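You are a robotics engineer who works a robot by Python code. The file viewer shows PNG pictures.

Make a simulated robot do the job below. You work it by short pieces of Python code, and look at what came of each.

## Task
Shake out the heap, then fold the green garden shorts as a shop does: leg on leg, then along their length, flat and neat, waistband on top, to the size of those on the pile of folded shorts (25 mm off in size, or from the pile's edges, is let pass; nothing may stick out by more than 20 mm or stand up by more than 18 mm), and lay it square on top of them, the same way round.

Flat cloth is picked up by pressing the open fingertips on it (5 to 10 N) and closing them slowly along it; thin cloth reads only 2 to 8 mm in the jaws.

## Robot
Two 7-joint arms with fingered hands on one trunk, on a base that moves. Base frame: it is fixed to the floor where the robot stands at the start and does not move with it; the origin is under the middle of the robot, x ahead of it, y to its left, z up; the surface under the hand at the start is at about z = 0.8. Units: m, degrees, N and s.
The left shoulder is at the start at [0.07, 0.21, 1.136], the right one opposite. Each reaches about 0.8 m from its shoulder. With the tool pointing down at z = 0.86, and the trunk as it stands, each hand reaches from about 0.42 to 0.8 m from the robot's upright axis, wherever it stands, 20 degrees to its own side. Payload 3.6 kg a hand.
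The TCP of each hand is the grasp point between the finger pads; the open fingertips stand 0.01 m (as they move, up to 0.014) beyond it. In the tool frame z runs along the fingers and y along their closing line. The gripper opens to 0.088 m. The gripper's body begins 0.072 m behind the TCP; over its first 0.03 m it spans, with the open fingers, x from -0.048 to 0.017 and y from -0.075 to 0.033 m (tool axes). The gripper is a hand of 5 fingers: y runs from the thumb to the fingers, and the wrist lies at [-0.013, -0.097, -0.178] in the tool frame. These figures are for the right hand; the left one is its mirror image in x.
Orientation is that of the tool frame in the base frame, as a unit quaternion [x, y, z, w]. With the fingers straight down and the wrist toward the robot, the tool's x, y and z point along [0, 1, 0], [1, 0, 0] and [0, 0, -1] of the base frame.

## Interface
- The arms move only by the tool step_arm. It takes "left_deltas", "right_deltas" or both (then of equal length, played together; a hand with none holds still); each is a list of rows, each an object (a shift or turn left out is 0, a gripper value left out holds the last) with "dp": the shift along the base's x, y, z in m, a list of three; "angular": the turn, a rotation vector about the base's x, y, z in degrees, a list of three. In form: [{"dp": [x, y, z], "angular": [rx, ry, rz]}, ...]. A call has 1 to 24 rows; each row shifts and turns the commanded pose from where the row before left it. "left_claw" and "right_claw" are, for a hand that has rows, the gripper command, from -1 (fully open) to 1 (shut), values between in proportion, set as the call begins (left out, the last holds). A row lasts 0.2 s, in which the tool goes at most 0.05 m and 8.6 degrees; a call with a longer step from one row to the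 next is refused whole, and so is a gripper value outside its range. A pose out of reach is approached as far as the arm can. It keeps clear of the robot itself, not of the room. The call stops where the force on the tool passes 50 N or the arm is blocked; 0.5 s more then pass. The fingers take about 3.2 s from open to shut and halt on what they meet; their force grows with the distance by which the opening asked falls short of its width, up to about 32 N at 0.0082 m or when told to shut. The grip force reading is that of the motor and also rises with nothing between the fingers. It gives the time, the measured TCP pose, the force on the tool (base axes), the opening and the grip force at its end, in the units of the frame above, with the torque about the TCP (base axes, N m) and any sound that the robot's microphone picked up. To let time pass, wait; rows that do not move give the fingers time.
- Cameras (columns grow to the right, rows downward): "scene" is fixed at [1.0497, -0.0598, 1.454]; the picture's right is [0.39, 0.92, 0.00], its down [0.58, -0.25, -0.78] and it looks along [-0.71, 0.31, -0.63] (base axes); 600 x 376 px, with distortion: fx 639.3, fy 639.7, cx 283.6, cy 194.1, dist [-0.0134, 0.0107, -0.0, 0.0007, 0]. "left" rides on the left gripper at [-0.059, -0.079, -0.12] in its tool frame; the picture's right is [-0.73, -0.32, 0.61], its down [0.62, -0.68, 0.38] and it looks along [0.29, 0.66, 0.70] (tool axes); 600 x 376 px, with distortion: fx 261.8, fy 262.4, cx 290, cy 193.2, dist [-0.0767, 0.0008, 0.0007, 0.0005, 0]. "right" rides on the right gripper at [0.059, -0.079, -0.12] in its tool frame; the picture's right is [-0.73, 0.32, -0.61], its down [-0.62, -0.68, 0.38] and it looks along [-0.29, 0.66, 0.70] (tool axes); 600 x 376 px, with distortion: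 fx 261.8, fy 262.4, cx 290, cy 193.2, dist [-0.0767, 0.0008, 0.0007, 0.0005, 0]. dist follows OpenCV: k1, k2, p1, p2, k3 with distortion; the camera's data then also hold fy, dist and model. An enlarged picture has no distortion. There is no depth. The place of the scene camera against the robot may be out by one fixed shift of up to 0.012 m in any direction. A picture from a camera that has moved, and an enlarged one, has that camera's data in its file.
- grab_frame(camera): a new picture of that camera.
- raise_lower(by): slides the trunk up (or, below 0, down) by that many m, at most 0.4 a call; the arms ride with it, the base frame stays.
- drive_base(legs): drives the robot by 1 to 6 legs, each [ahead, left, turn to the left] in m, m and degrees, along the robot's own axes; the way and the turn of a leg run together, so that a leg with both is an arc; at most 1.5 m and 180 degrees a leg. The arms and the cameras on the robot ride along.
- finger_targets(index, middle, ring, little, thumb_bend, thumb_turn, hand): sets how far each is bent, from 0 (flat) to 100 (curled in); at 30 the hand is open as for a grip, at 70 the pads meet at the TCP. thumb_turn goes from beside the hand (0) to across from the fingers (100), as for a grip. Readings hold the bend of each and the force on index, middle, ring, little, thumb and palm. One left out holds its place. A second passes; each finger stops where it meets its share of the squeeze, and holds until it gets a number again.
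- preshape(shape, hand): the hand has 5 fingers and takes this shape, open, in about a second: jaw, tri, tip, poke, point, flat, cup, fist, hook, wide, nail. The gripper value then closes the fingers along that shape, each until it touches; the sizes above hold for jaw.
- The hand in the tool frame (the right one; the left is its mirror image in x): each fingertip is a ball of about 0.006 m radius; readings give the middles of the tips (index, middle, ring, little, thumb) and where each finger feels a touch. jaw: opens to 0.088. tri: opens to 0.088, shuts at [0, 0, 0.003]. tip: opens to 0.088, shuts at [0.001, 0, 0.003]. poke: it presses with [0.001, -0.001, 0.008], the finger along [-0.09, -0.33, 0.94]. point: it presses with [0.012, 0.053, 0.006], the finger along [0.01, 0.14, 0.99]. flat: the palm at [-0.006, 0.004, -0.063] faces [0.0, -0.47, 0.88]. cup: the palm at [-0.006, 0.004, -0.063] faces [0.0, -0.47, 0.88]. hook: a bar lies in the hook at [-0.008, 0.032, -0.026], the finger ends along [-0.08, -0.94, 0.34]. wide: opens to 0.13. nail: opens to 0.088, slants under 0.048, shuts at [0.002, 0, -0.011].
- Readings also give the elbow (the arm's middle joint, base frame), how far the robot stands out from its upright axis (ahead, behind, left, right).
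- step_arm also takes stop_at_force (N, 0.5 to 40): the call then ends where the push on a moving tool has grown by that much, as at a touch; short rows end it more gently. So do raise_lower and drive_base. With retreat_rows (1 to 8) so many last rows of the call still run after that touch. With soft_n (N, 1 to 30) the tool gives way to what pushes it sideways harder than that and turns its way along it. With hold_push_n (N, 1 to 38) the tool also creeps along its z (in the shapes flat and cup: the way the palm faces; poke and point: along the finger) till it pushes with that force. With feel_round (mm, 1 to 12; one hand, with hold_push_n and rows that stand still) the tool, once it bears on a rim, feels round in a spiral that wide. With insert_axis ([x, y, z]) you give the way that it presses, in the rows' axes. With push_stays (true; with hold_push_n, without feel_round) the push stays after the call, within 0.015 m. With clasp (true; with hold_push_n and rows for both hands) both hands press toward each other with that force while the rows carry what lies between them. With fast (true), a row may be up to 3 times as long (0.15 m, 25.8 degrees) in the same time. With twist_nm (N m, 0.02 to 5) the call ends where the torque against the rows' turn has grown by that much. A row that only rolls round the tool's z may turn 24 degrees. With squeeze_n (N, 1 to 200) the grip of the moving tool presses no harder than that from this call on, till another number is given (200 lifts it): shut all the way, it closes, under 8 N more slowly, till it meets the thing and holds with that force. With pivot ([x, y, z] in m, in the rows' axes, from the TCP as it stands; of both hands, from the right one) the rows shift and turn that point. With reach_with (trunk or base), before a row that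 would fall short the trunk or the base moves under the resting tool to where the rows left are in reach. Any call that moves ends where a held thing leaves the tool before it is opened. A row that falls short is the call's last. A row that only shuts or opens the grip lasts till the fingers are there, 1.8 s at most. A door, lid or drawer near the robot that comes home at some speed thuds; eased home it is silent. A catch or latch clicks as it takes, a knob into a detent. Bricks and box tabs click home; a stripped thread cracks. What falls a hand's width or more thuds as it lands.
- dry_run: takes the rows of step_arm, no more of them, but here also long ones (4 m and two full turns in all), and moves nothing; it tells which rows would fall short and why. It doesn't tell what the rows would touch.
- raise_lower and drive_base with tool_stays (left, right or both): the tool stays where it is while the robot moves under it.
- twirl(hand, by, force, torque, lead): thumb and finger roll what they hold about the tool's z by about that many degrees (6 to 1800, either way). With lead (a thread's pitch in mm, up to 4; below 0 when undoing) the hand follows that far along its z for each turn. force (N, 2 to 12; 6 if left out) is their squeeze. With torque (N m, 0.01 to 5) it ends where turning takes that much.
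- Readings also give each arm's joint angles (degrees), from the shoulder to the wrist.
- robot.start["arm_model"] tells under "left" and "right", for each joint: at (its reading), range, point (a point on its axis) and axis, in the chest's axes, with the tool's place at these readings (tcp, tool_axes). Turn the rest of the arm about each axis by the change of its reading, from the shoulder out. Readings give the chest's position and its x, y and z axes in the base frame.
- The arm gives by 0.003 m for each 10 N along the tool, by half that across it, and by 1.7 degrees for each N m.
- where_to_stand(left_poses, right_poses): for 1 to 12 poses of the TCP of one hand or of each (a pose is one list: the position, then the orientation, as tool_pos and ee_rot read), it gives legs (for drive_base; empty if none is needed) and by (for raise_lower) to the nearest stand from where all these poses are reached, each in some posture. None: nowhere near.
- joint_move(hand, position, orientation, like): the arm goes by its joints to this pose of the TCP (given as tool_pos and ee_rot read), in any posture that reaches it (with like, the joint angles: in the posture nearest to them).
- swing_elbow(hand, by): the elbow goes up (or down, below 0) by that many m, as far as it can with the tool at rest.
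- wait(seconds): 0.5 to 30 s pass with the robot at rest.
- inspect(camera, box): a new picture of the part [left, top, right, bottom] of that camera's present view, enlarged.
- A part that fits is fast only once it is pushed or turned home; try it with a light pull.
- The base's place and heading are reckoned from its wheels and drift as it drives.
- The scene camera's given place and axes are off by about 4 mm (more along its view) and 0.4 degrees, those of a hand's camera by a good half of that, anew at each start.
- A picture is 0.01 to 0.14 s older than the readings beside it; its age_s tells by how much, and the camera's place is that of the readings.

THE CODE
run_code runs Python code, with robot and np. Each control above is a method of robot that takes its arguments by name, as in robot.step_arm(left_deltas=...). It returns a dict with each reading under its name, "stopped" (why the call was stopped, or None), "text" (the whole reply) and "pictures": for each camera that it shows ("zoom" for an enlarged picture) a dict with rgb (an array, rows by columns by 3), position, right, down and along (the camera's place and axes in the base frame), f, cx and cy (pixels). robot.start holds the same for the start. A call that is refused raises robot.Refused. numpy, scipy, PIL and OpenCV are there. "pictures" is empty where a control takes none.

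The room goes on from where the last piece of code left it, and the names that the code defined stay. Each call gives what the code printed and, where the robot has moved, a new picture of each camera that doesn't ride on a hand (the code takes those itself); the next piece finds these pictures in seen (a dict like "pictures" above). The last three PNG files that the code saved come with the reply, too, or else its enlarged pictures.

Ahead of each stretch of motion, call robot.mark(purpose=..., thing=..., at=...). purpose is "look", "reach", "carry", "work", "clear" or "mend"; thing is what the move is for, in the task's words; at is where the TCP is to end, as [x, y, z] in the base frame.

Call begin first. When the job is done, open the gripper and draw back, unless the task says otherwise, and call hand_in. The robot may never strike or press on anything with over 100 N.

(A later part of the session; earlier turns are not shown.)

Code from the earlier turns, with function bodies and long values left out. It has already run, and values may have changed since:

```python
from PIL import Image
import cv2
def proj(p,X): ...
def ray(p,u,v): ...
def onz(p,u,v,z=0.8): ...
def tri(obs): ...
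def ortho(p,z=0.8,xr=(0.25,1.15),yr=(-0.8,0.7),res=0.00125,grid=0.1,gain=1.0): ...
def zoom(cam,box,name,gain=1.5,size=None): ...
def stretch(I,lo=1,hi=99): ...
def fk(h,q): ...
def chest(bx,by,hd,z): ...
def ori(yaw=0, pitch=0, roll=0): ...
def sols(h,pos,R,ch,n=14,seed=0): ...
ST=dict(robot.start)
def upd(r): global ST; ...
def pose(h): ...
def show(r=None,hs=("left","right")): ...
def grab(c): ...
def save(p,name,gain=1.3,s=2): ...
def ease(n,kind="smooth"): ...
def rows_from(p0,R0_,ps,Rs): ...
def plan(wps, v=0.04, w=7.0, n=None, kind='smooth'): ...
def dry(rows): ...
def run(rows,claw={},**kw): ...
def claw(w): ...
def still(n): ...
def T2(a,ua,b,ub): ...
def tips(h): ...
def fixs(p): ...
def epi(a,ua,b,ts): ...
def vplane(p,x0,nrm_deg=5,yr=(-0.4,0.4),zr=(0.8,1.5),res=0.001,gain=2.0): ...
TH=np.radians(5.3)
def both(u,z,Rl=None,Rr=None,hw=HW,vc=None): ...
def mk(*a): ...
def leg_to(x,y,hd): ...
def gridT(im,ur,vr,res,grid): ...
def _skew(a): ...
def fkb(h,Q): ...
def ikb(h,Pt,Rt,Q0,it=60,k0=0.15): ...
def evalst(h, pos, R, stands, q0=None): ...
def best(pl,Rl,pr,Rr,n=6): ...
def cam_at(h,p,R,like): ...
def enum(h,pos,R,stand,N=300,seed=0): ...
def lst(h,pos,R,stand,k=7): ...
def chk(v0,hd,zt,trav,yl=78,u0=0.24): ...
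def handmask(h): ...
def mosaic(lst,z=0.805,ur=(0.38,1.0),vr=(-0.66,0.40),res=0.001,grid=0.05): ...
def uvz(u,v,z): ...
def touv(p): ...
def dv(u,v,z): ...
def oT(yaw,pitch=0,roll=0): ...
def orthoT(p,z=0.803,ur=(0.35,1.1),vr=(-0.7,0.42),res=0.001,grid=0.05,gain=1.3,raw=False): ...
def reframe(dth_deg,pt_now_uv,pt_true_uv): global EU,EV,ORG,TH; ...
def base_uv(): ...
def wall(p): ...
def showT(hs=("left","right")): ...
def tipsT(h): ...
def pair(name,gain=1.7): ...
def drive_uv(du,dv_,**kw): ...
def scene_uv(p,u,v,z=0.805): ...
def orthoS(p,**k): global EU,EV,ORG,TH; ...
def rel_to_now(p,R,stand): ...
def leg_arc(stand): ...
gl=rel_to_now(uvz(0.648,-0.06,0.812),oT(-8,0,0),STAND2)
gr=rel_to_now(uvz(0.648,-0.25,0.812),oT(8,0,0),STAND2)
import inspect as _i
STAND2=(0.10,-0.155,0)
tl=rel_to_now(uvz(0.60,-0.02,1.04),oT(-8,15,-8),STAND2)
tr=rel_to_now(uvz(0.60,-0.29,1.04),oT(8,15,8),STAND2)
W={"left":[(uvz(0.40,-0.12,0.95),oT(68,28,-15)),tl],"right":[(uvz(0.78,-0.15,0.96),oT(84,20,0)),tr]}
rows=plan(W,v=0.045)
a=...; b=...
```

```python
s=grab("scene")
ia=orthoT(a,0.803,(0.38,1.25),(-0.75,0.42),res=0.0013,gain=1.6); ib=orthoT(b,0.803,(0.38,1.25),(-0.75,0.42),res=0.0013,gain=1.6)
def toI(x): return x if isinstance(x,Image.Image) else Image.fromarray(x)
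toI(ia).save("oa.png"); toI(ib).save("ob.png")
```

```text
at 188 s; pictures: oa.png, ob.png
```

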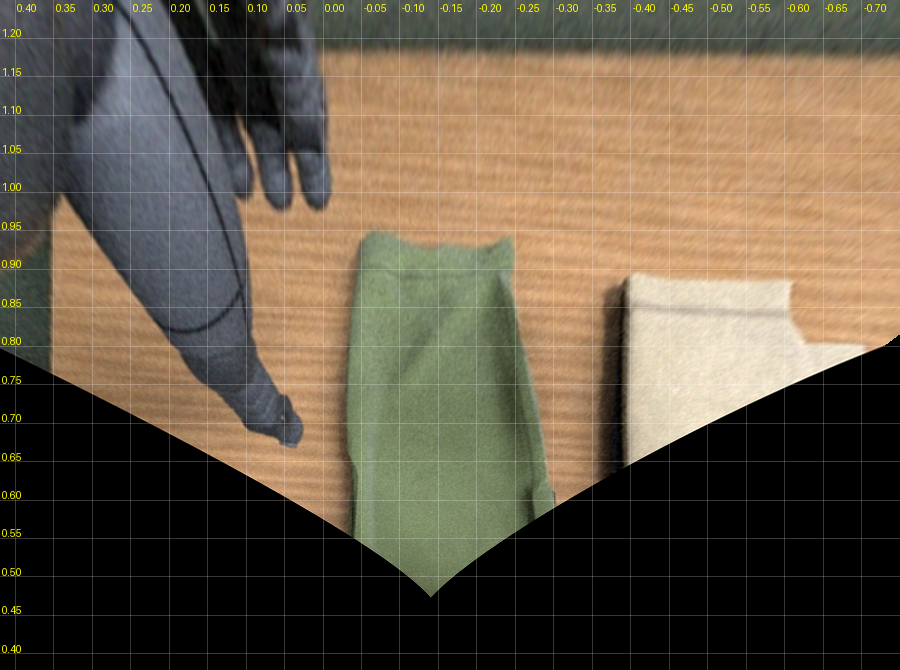

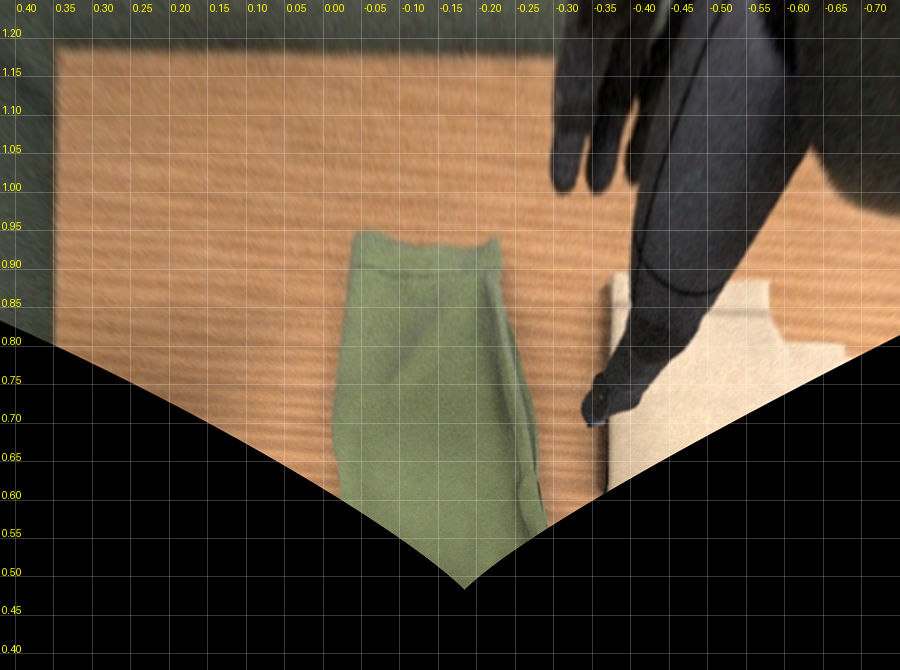

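```python
def edgefit(p,z=0.800):
    out={}
    ur=(1.10,1.28); vr=(-0.75,0.33); res=0.001
    im=orthoT(p,z,ur,vr,res,gain=1,raw=True).astype(float)
    rg=cv2.GaussianBlur(im[...,0]-im[...,1]*0.9,(0,0),2)
    pts=[]
    for c in range(10,im.shape[1]-10,20):
        col=rg[:,c-8:c+8].mean(1); lo=np.median(col[:40]); hi=np.median(col[-40:])
        if hi-lo>15 and im[-30:,c].mean()>50 and im[:30,c].mean()>15:
            i=np.argmax(col>(lo+hi)/2); pts.append((vr[1]-c*res,ur[1]-i*res))
    out["far"]=np.array(pts)
    ur=(0.75,1.17); vr=(0.28,0.42)
    im=orthoT(p,z,ur,vr,res,gain=1,raw=True).astype(float)
    rg=cv2.GaussianBlur(im[...,0]-im[...,1]*0.9,(0,0),2)
    pts=[]
    for r_ in range(10,im.shape[0]-10,20):
        row=rg[r_-8:r_+8].mean(0); lo=np.median(row[:25]); hi=np.median(row[-25:])
        if hi-lo>15 and im[r_,:20].mean()>15:
            i=np.argmax(row>(lo+hi)/2); pts.append((ur[1]-r_*res,vr[1]-i*res))
    out["left"]=np.array(pts)
    return out
for nm,p in (("L",a),("R",b)):
    e=edgefit(p)
    for k,v in e.items():
        if len(v)>2: print(nm,k,len(v),v[[0,-1]].round(3).tolist(),np.polyfit(v[:,0],v[:,1],1).round(4))
za=zoom("left",[300,100,600,376],"za.png",1.6,2); zb=zoom("right",[0,100,300,376],"zb.png",1.6,2)
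```

```text
L far 36 [[-0.02, 1.188], [-0.72, 1.18]] [0.0105 1.189 ]
L left 7 [[0.92, 0.355], [0.8, 0.357]] [-0.0196  0.3735]
R far 31 [[0.32, 1.191], [-0.28, 1.181]] [0.0169 1.1857]
R left 17 [[1.16, 0.351], [0.84, 0.355]] [-0.0077  0.3605]
za.png (377, 600, 3)
zb.png (377, 600, 3)
at 188 s; pictures: za.png, zb.png
```

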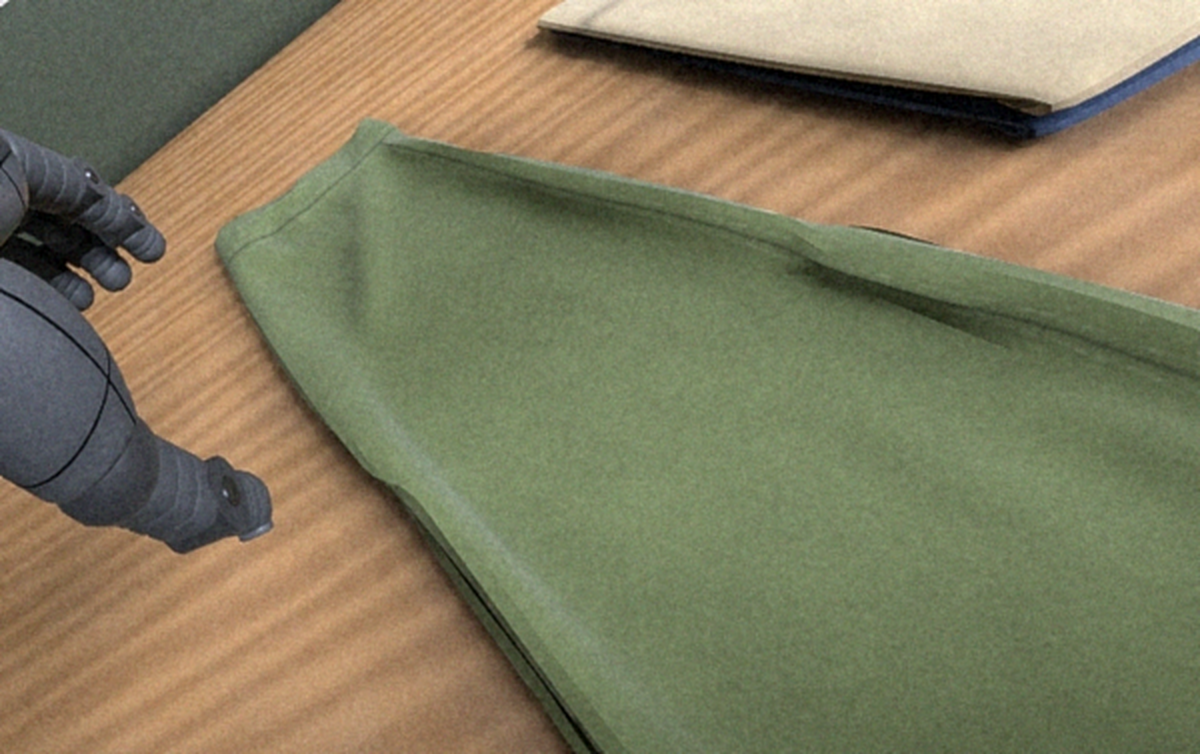

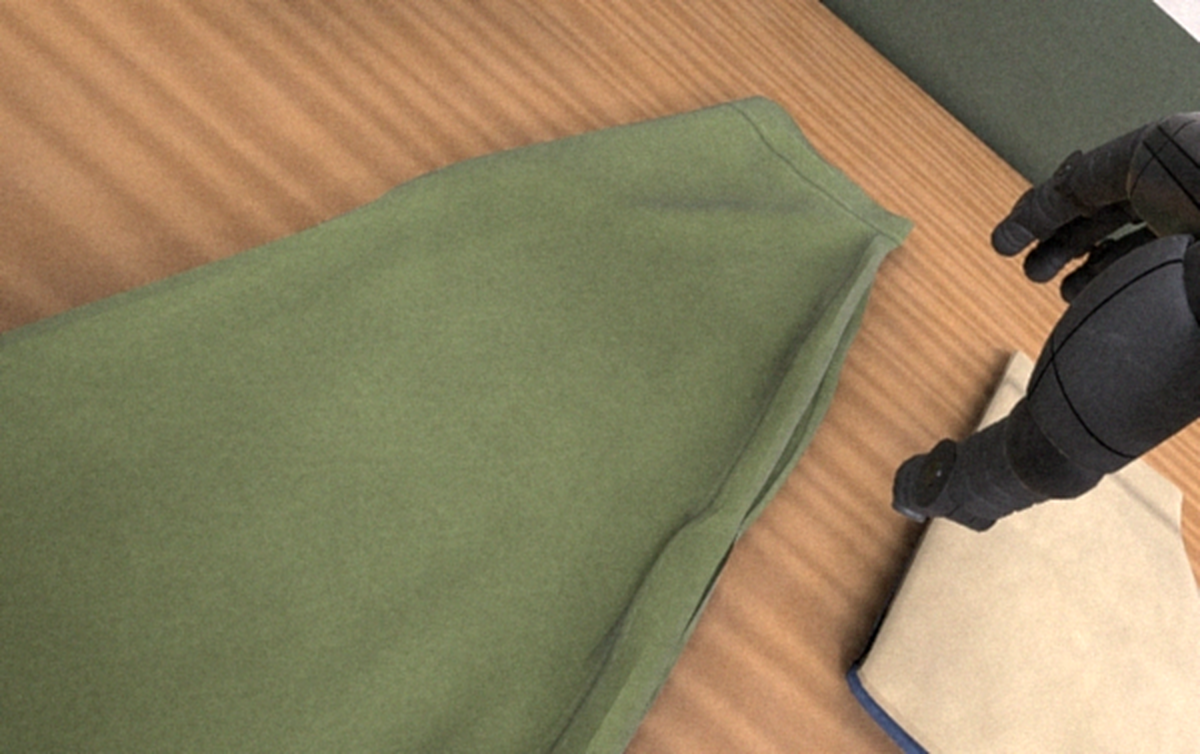

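```python
reframe(-0.7,(1.191,0.351),(1.186,0.365))
print(np.degrees(TH)); showT()
def TT(pa,ua,pb,ub):
    X,res=T2(pa,ua,pb,ub); return touv(X).round(4),res
for nm,ua,ub in [("waist R corner",(368,118),(913,221)),("waist L corner",(218,236),(765,97)),("band seam R",(385,141),(884,234)),("band seam L",(232,260),(735,107)),
                 ("pile far-left",(538,24),(1018,350)),("pile near-left beige",(1054,111),(860,668)),("blue near-left",(1030,122),(848,674)),("kink",(797,256),(690,521))]:
    print(nm,TT(za,ua,zb,ub))
toI(orthoT(za,0.815,(0.45,1.0),(-0.5,0.1),res=0.0007,gain=1.6)).save("oa.png"); toI(orthoT(zb,0.815,(0.45,1.0),(-0.5,0.1),res=0.0007,gain=1.6)).save("ob.png")
```

```text
6.4
t 188.4 stopped None base (array([ 0.0961, -0.1515]), np.float64(1.0)) chest z 1.3007
  left [ 0.5906 -0.0123  1.0395] ypr [-7.1 15.  -8.3] F [-1.2, -0.9, 0.9] w 0.0666 g 0.1
     q [26.8, 45.2, -41.1, 127.6, 20.4, -68.4, 52.3] elbow [0.28  0.264 1.106]
  right [ 0.5961 -0.2823  1.0392] ypr [ 9.2 14.7  7.9] F [0.4, 0.2, -0.6] w 0.065 g 0.0
     q [13.0, 27.0, -20.2, 127.4, 18.2, -75.7, 29.1] elbow [ 0.259 -0.491  1.036]
waist R corner (array([ 0.9096, -0.2197,  0.8265]), [array([-0.8, -1. ]), array([-0.9,  1. ])])
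waist L corner (array([ 0.9198, -0.0455,  0.8193]), [array([-0.7, -0.9]), array([-0.8,  0.9])])
band seam R (array([ 0.8753, -0.2099,  0.8212]), [array([-1. , -1.2]), array([-1. ,  1.1])])
band seam L (array([ 0.8861, -0.0414,  0.8139]), [array([-1.1, -1.3]), array([-1.3,  1.3])])
pile far-left (array([ 0.8641, -0.3604,  0.8272]), [array([-0.9, -1. ]), array([-0.8,  1. ])])
pile near-left beige (array([ 0.6007, -0.3543,  0.8324]), [array([-6.4, -2.6]), array([-2.9,  4.6])])
blue near-left (array([ 0.6026, -0.3534,  0.8237]), [array([-1.4, -0.6]), array([-0.6,  1.1])])
kink (array([ 0.6123, -0.249 ,  0.8246]), [array([-1. , -0.6]), array([-0.7,  0.8])])
at 188 s; pictures: oa.png, ob.png
```

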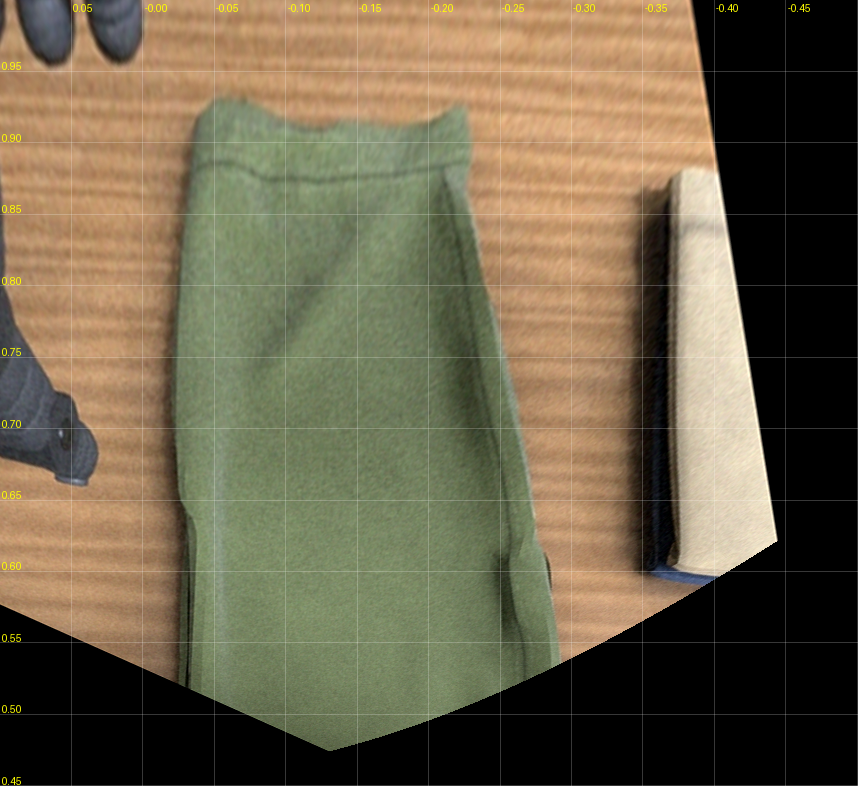

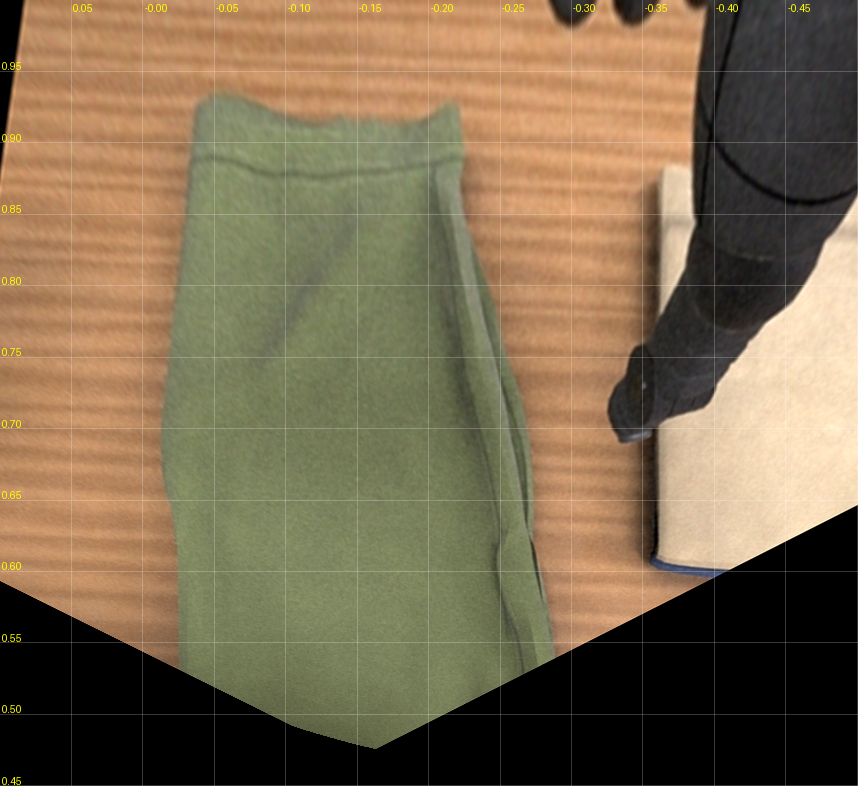

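```python
zc=zoom("left",[450,0,600,140],"zc.png",1.3,2); zd=zoom("right",[220,220,440,376],"zd.png",1.3,2)
toI(orthoS(fixs(s),z=0.808,ur=(0.38,0.75),vr=(-0.3,0.1),res=0.0006,gain=1.6)).save("os.png")
```

```text
zc.png (377, 600, 3)
zd.png (377, 600, 3)
at 188 s; pictures: zc.png, zd.png, os.png
```

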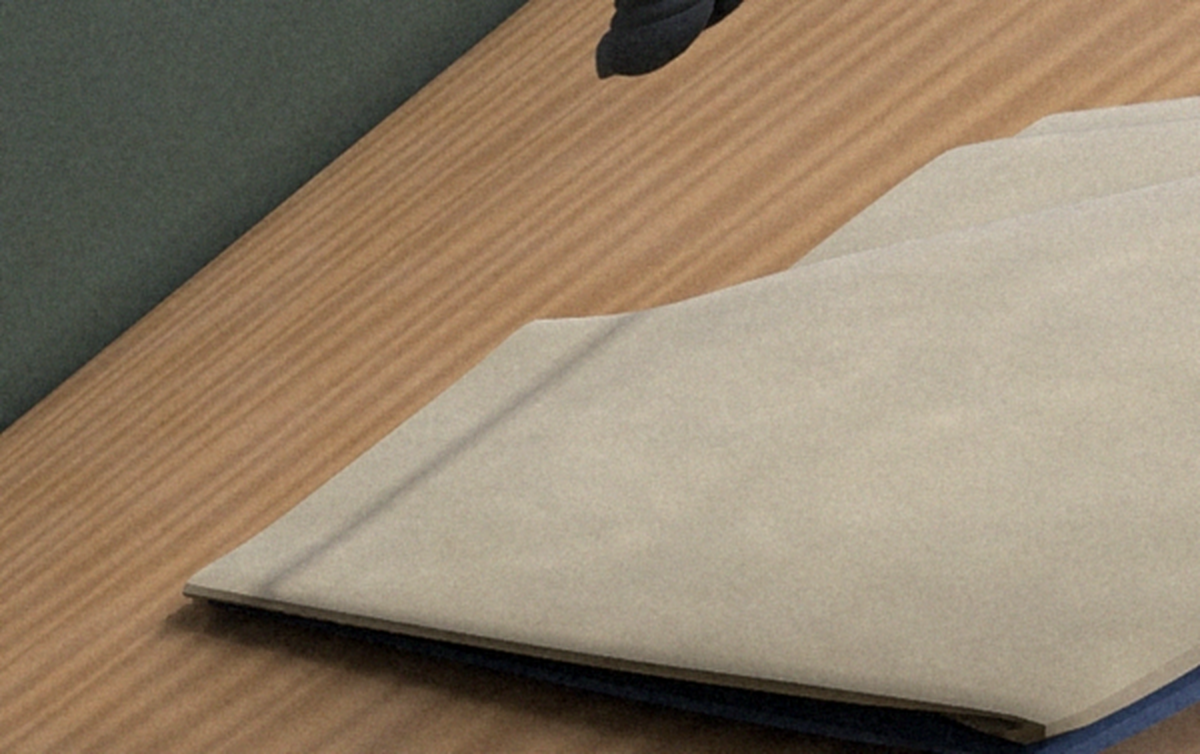

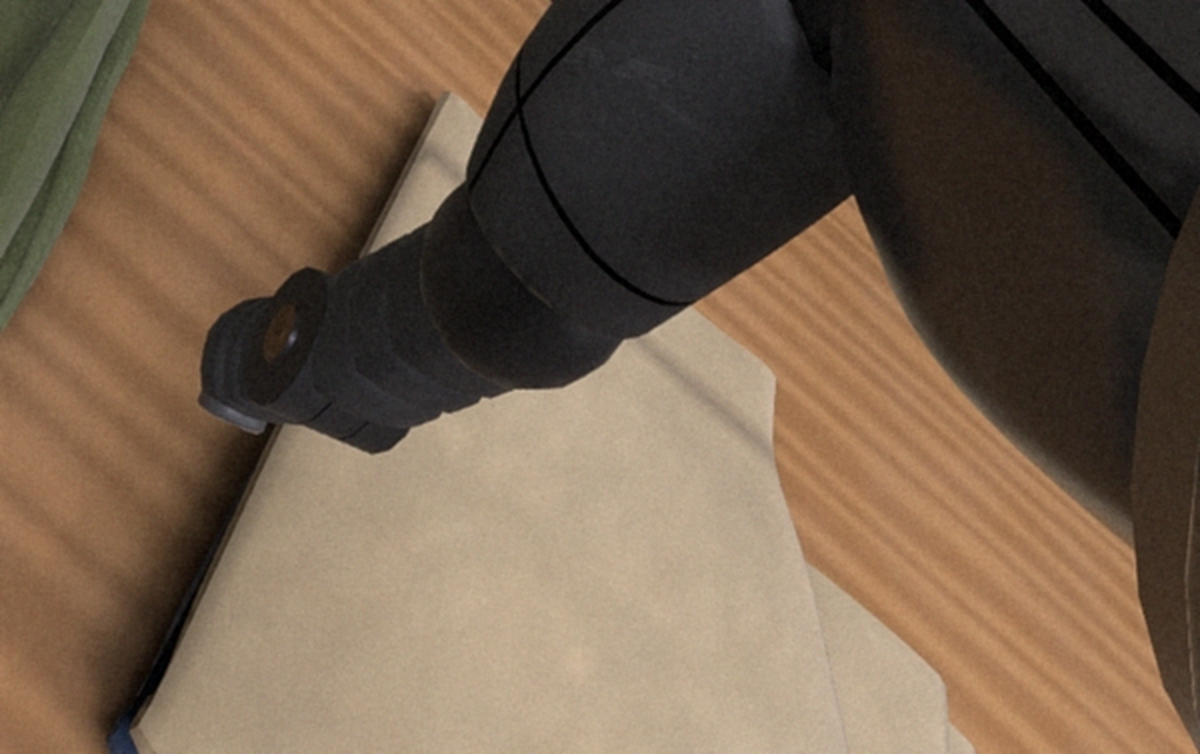

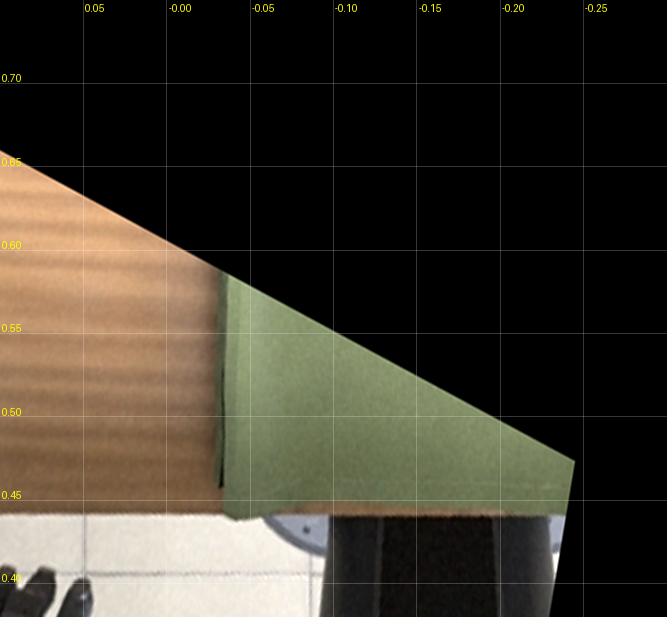

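```python
for nm,ua,ub in [("pile far-left",(187,585),(449,92)),("waist R",(531,322),(775,377)),("leg corner",(947,152),(945,682)),("near-left",(1045,726),(135,727)),("band seam R",(636,314),(774,452))]:
    print(nm,TT(zc,ua,zd,ub))
print("lower leg corner",touv(onz(zc,1049/2,115/2,0.82)))
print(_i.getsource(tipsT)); tipsT()
```

```text
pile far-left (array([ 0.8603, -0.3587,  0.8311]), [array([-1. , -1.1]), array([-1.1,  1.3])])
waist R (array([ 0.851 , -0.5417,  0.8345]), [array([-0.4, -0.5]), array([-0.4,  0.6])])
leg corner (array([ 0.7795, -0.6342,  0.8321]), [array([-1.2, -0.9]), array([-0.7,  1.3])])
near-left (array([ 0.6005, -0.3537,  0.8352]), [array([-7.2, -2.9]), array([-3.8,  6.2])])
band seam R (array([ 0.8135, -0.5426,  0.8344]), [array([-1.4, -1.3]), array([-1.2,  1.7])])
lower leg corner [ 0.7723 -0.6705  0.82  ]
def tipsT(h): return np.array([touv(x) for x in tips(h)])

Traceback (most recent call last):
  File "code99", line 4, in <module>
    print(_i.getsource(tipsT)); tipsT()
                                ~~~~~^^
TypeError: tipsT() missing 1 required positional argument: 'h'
at 188 s; pictures: none, as the robot has not moved
```

```python
print("crotch",TT(za,(385,483),zb,(395,188)))
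PSI=-3.0
GL=uvz(0.649,-0.056,0); GR=uvz(0.640,-0.238,0)
Z=np.array([0,0,1.0])
RL=oT(PSI,0,-4); RR=oT(PSI,0,4)
W={"left":[(GL+0.90*Z,RL),(GL+0.845*Z,RL)],"right":[(GR+0.90*Z,RR),(GR+0.845*Z,RR)]}
rows=plan(W,v=0.035); dry(rows)
W2={h:W[h]+[(G+0.812*Z,R),(G+0.95*Z+dv(0.02,0,0),oT(PSI,8,r_)),(G+1.10*Z+dv(0.19,0,0),oT(PSI,25,r_))] for h,G,R,r_ in (("left",GL,RL,-4),("right",GR,RR,4))}
dry(plan(W2,v=0.035))
```

```text
crotch (array([ 0.6409, -0.0298,  0.8303]), [array([-3.5, -4.8]), array([-6.1,  3.4])])
dry: 8 rows: every row is in reach
dry: 19 rows: every row is in reach
at 188 s; pictures: scene
```

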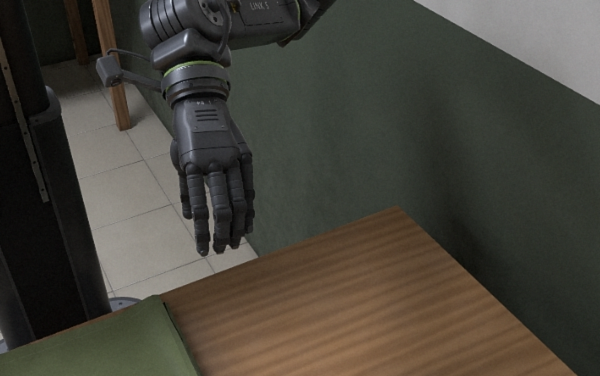

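```python
W={"left":[(GL+0.91*Z,RL),(GL+0.838*Z,RL)],"right":[(GR+0.91*Z,RR),(GR+0.838*Z,RR)]}
rows=plan(W,v=0.035)
robot.mark(purpose="reach",thing="green garden shorts, fold line for the length fold",at=[float(x) for x in GR+0.812*Z])
run(rows); showT()
print(tipsT("left").round(3)); print(tipsT("right").round(3))
a,b=pair("p.png")
```

```text
>> ["left joints allow a turn about the tool's z of: [100.0, -40.0]", "right joints allow a turn about the tool's z of: [40.0, -120.0]"]
t 191.2 stopped None base (array([ 0.096 , -0.1517]), np.float64(1.0)) chest z 1.3011
  left [ 0.649  -0.0563  0.8391] ypr [-2.8  0.  -3.9] F [-0.9, -0.2, 0.1] w 0.0666 g 0.0
     q [30.1, 21.5, -51.9, 81.9, 12.7, -56.8, 47.6] elbow [0.322 0.152 1.056]
  right [ 0.6394 -0.2383  0.8383] ypr [-3.1  0.2  4. ] F [0.1, 0.1, 0.1] w 0.065 g 0.1
     q [18.7, 12.6, -34.8, 85.5, -0.3, -62.6, 42.6] elbow [ 0.289 -0.411  1.022]
[[ 0.688 -0.064  0.836]
 [ 0.688 -0.05   0.836]
 [ 0.689 -0.035  0.838]
 [ 0.691 -0.021  0.849]
 [ 0.609 -0.054  0.836]]
[[ 0.678 -0.235  0.836]
 [ 0.678 -0.249  0.835]
 [ 0.677 -0.263  0.836]
 [ 0.677 -0.277  0.848]
 [ 0.6   -0.236  0.836]]
at 191 s; pictures: scene, p.png
```

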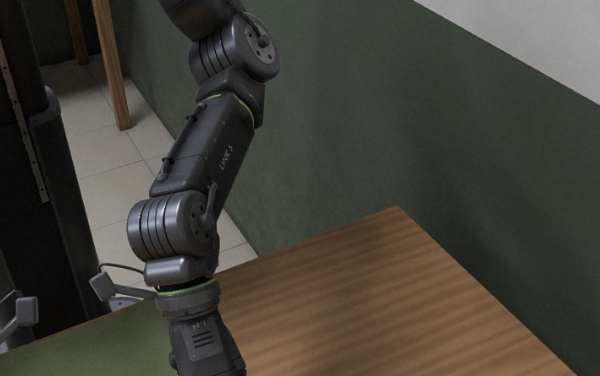

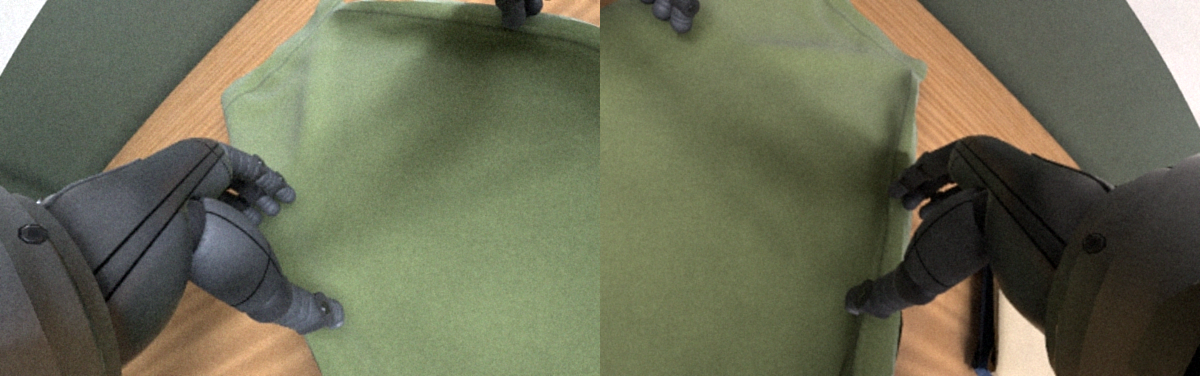

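```python
za=zoom("left",[190,130,430,376],"za.png",1.7,2); zb=zoom("right",[170,130,410,376],"zb.png",1.7,2)
m=mosaic([(a,"left",1.6),(b,"right",1.6)],0.818,(0.52,0.95),(-0.38,0.06),0.0005); toI(m).save("m.png")
```

```text
za.png (377, 600, 3)
zb.png (377, 600, 3)
at 191 s; pictures: za.png, zb.png, m.png
```

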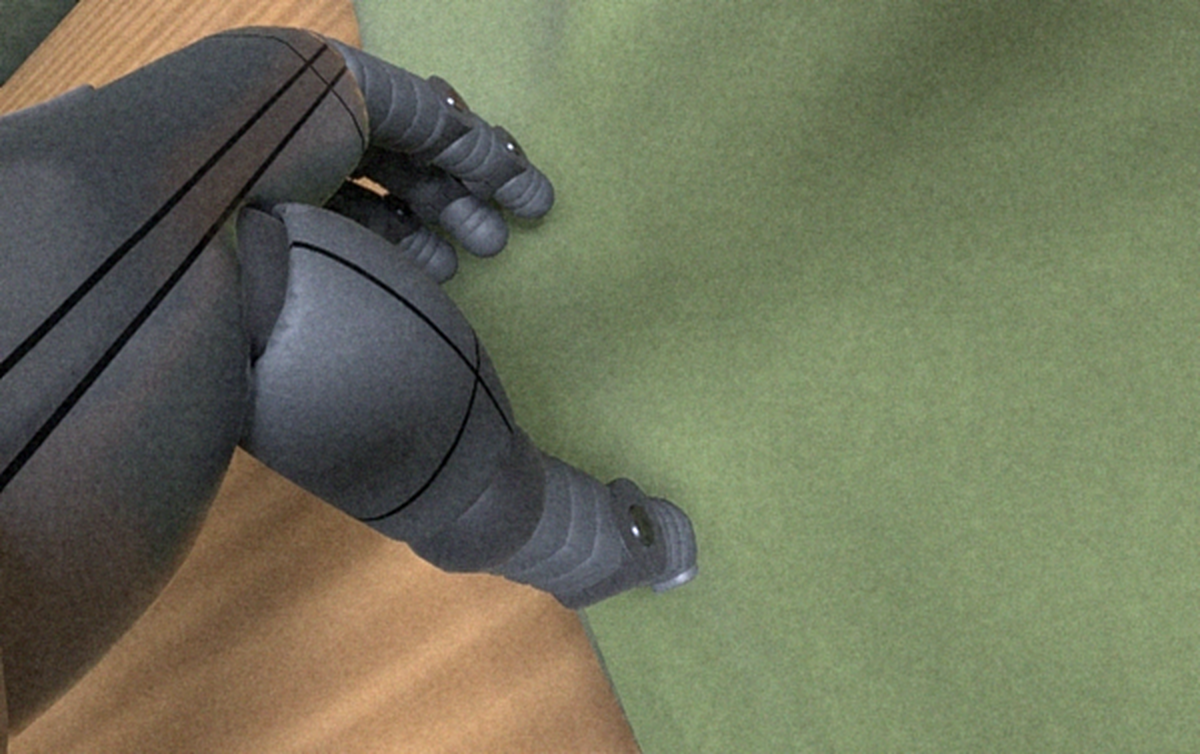

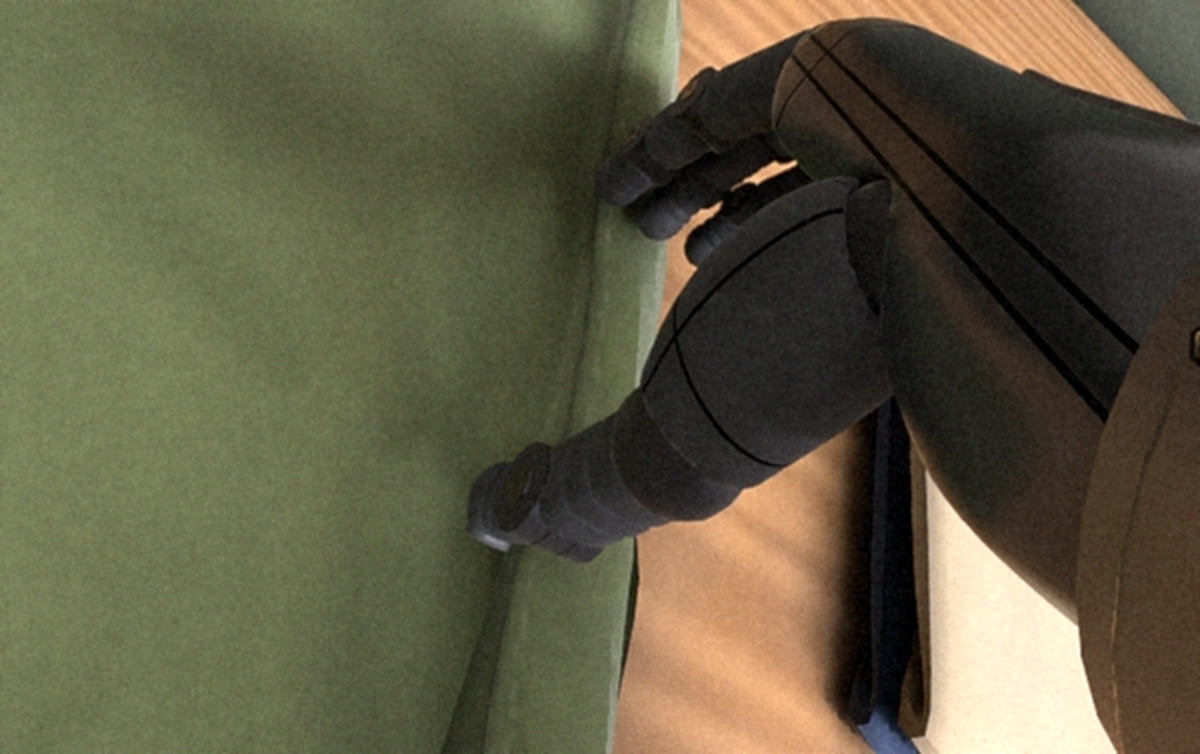

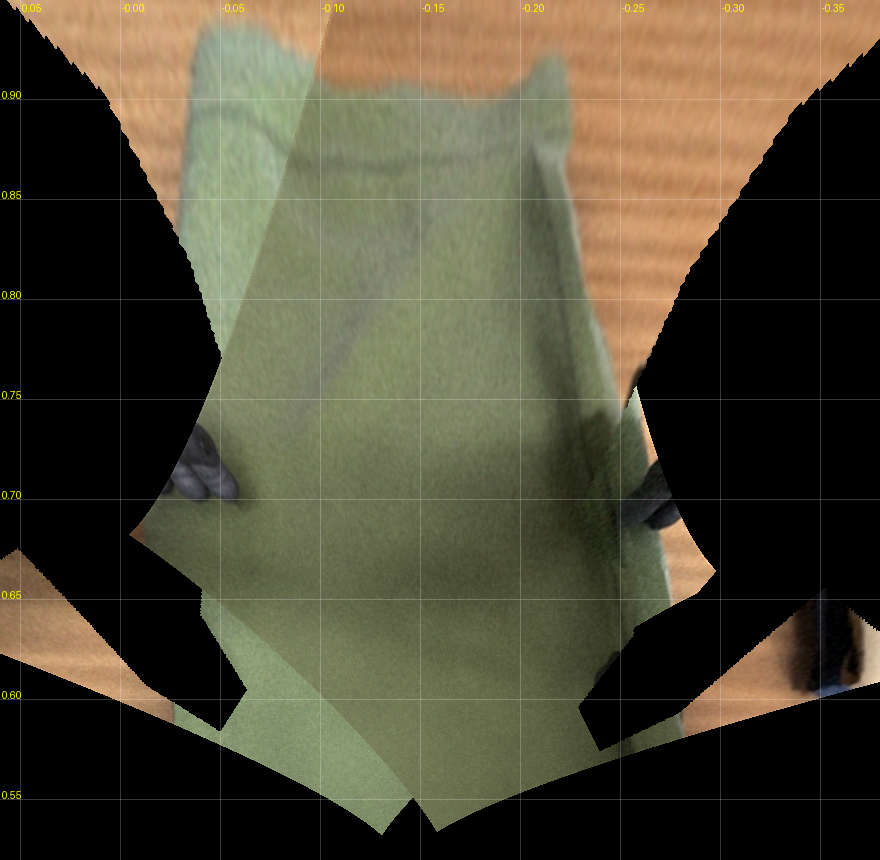

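```python
GR=uvz(0.640,-0.230,0)
run(plan({"left":[(GL+0.822*Z,RL)],"right":[(GR+0.822*Z,RR)]},n=3)); showT()
r=run({"left":still(5),"right":still(5)},hold_push_n=8); showT()
a,b=pair("p0.png")
```

```text
>> ["left joints allow a turn about the tool's z of: [90.0, -50.0]", "right joints allow a turn about the tool's z of: [40.0, -110.0]"]
t 192.3 stopped None base (array([ 0.096 , -0.1517]), np.float64(1.0)) chest z 1.3007
  left [ 0.6489 -0.0565  0.8219] ypr [-3.2  0.1 -3.9] F [-0.7, -0.5, 0.6] w 0.0666 g 0.1
     q [30.5, 21.1, -53.9, 78.5, 12.6, -53.5, 48.3] elbow [0.324 0.149 1.056]
  right [ 0.6399 -0.23    0.8218] ypr [-3.1 -0.3  4.1] F [-0.1, -0.3, 0.8] w 0.065 g 0.0
     q [20.9, 13.2, -39.3, 81.4, 0.2, -60.1, 46.7] elbow [ 0.298 -0.412  1.026]
  >> ["left joints allow a turn about the tool's z of: [40.0, -50.0]", "right joints allow a turn about the tool's z of: [50.0, -100.0]"]
t 193.8 stopped None base (array([ 0.096 , -0.1517]), np.float64(1.0)) chest z 1.3008
  left [ 0.6484 -0.0569  0.8145] ypr [-3.2  0.3 -3.8] F [0.4, 0.5, 5.0] w 0.0664 g 0.0
     q [30.2, 20.4, -54.0, 76.7, 11.7, -51.9, 48.5] elbow [0.323 0.145 1.054]
  right [ 0.6401 -0.2293  0.8141] ypr [-3.1  0.   4.1] F [-1.2, 0.6, 5.3] w 0.0646 g 0.1
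     q [20.9, 12.7, -39.4, 79.4, -0.4, -58.2, 47.0] elbow [ 0.298 -0.41   1.025]
at 194 s; pictures: scene, p0.png
```

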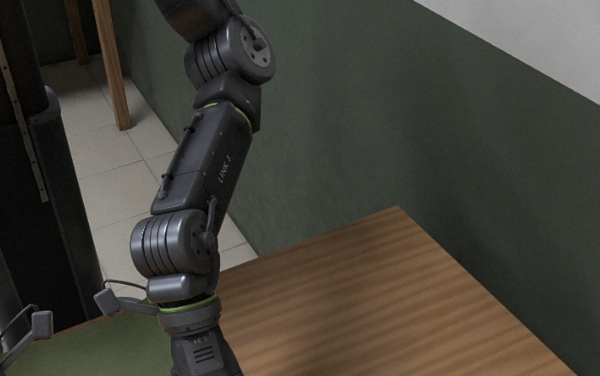

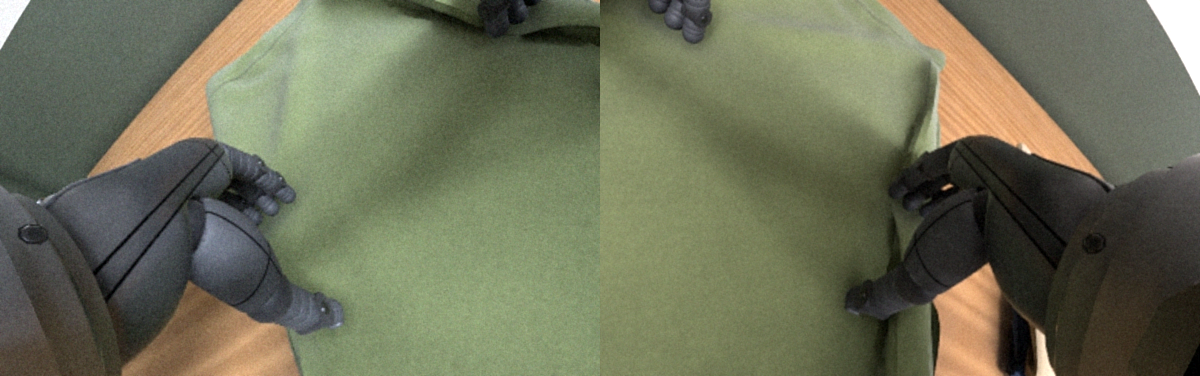

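```python
r=run({"left":still(3),"right":still(3)},hold_push_n=8); showT()
print([ (k,ST[k]) for k in ST if "finger" in k and "force" in k])
r=run({"left":still(9),"right":still(9)},{"left":1,"right":1},hold_push_n=8,squeeze_n=14); showT()
a,b=pair("p.png")
za=zoom("left",[190,130,430,376],"za.png",1.7,2); zb=zoom("right",[170,130,410,376],"zb.png",1.7,2)
```

```text
>> ["left joints allow a turn about the tool's z of: [40.0, -50.0]", "right joints allow a turn about the tool's z of: [50.0, -100.0]"]
t 194.7 stopped None base (array([ 0.096 , -0.1517]), np.float64(1.0)) chest z 1.3008
  left [ 0.6486 -0.057   0.814 ] ypr [-3.3  0.4 -3.7] F [-0.1, 0.7, 7.3] w 0.0666 g 0.0
     q [30.3, 20.2, -54.0, 76.3, 11.5, -51.7, 48.5] elbow [0.323 0.144 1.054]
  right [ 0.6402 -0.2289  0.8136] ypr [-3.1  0.2  4.1] F [-0.9, -0.5, 7.7] w 0.0646 g 0.0
     q [20.9, 12.5, -39.4, 79.0, -0.6, -57.9, 47.1] elbow [ 0.298 -0.409  1.025]
[('left_finger forces', [0.0, 0.0, 0.0, 0.0, 0.0, 0.0]), ('right_finger forces', [0.1, 0.0, 0.0, 0.1, 0.1, 0.0])]
  >> ["left joints allow a turn about the tool's z of: [40.0, -60.0]", "right joints allow a turn about the tool's z of: [50.0, -100.0]"]
t 200.4 stopped None base (array([ 0.096 , -0.1517]), np.float64(1.0)) chest z 1.3007
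  left [ 0.6482 -0.0571  0.814 ] ypr [-3.2 -0.1 -3.7] F [-1.9, 0.1, 8.8] w 0.0 g 14.2
     q [30.4, 20.1, -53.9, 76.2, 12.1, -52.0, 48.1] elbow [0.324 0.144 1.054]
  right [ 0.6399 -0.2282  0.8157] ypr [-3.  -0.   4.2] F [0.4, 1.0, 7.7] w 0.0014 g 13.7
     q [21.0, 12.5, -39.3, 79.4, -0.2, -58.5, 46.8] elbow [ 0.298 -0.409  1.026]
za.png (377, 600, 3)
zb.png (377, 600, 3)
at 200 s; pictures: scene, p.png, za.png, zb.png
```

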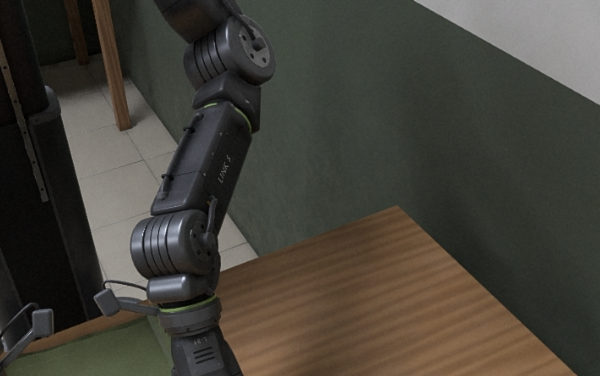

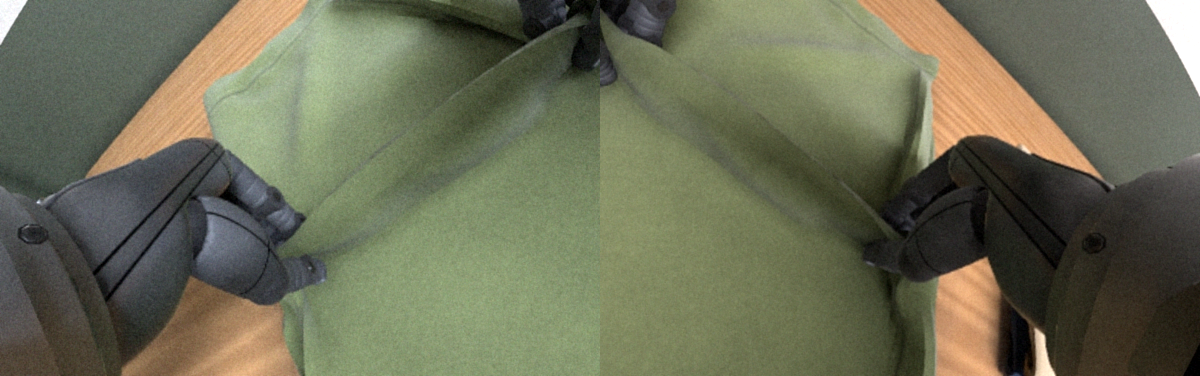

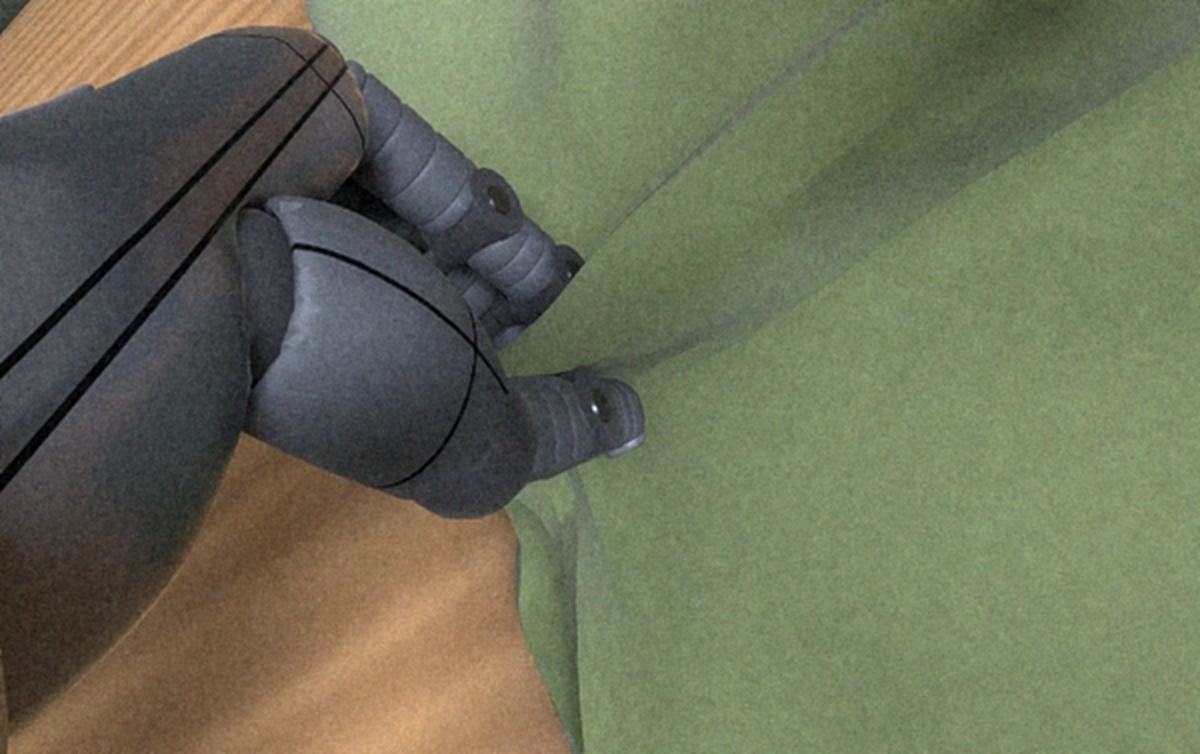

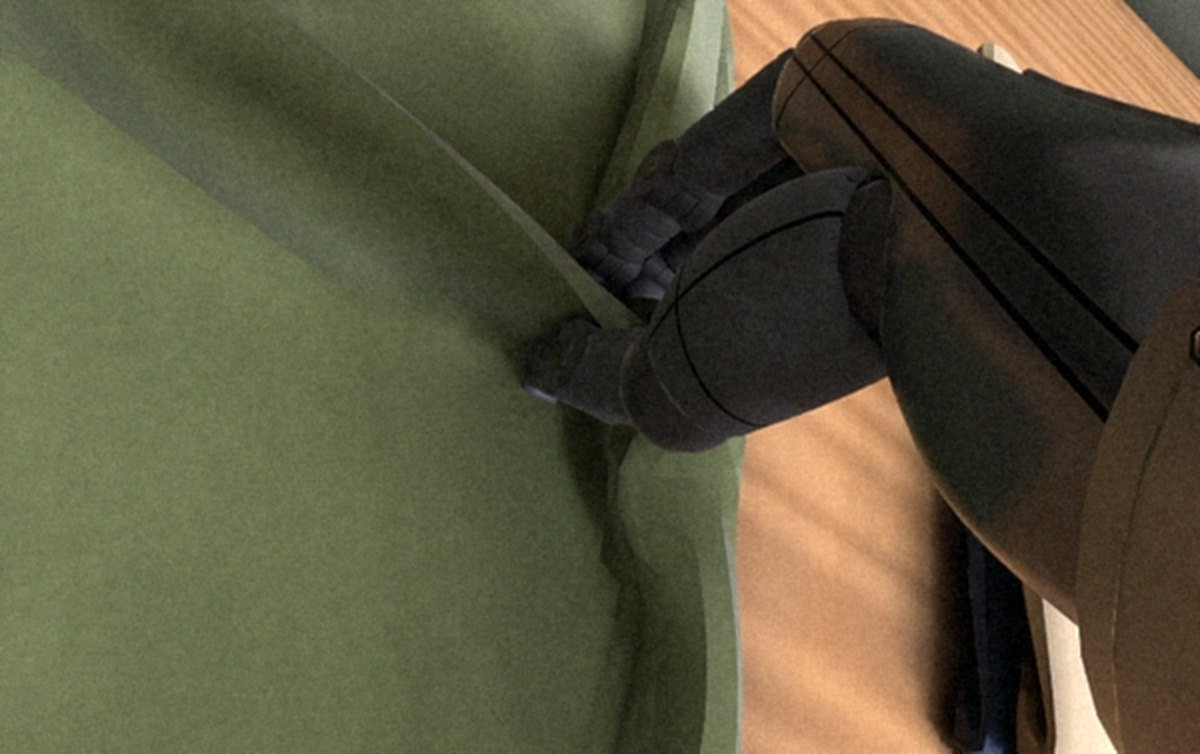

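```python
print(tipsT("left").round(3)); print(tipsT("right").round(3)); print([ (k,ST[k]) for k in ST if "finger" in k and "tips" not in k])
robot.mark(purpose="work",thing="green garden shorts, lift at the fold line so that they fold along their length",at=[float(x) for x in GR+1.10*Z+dv(0.19,0,0)])
GL=pose("left")[0]*[1,1,0]; GR=pose("right")[0]*[1,1,0]
run(plan({"left":[(GL+0.875*Z,RL)],"right":[(GR+0.875*Z,RR)]},n=6)); showT()
a,b=pair("p.png")
s=grab("scene"); zs=zoom("scene",[0,200,280,376],"zs.png",1.8,2)
```

```text
[[ 0.648 -0.064  0.811]
 [ 0.647 -0.049  0.811]
 [ 0.648 -0.033  0.812]
 [ 0.65  -0.021  0.822]
 [ 0.631 -0.058  0.811]]
[[ 0.644 -0.221  0.813]
 [ 0.646 -0.237  0.812]
 [ 0.64  -0.251  0.813]
 [ 0.639 -0.265  0.823]
 [ 0.628 -0.227  0.814]]
[('left_finger forces', [0.0, 0.0, 0.0, 0.1, 0.0, 0.0]), ('right_finger forces', [0.1, 0.1, 0.1, 0.0, 0.0, 0.0])]
  >> ["left joints allow a turn about the tool's z of: [110.0, -30.0]", "right joints allow a turn about the tool's z of: [20.0, -120.0]"]
t 202.0 stopped None base (array([ 0.096 , -0.1517]), np.float64(1.0)) chest z 1.3006
  left [ 0.6482 -0.0573  0.8716] ypr [-3.3  0.1 -4.5] F [-0.2, -1.0, -0.6] w 0.0 g 13.8
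     q [31.5, 23.7, -51.5, 88.0, 15.3, -61.5, 47.5] elbow [0.326 0.163 1.063]
  right [ 0.64   -0.2292  0.8718] ypr [-3.  -0.   4.2] F [-0.2, 0.9, -0.8] w 0.0 g 13.9
     q [21.7, 14.4, -37.6, 90.6, 2.4, -69.0, 44.7] elbow [ 0.302 -0.42   1.029]
zs.png (377, 600, 3)
at 203 s; pictures: scene, p.png, zs.png
```

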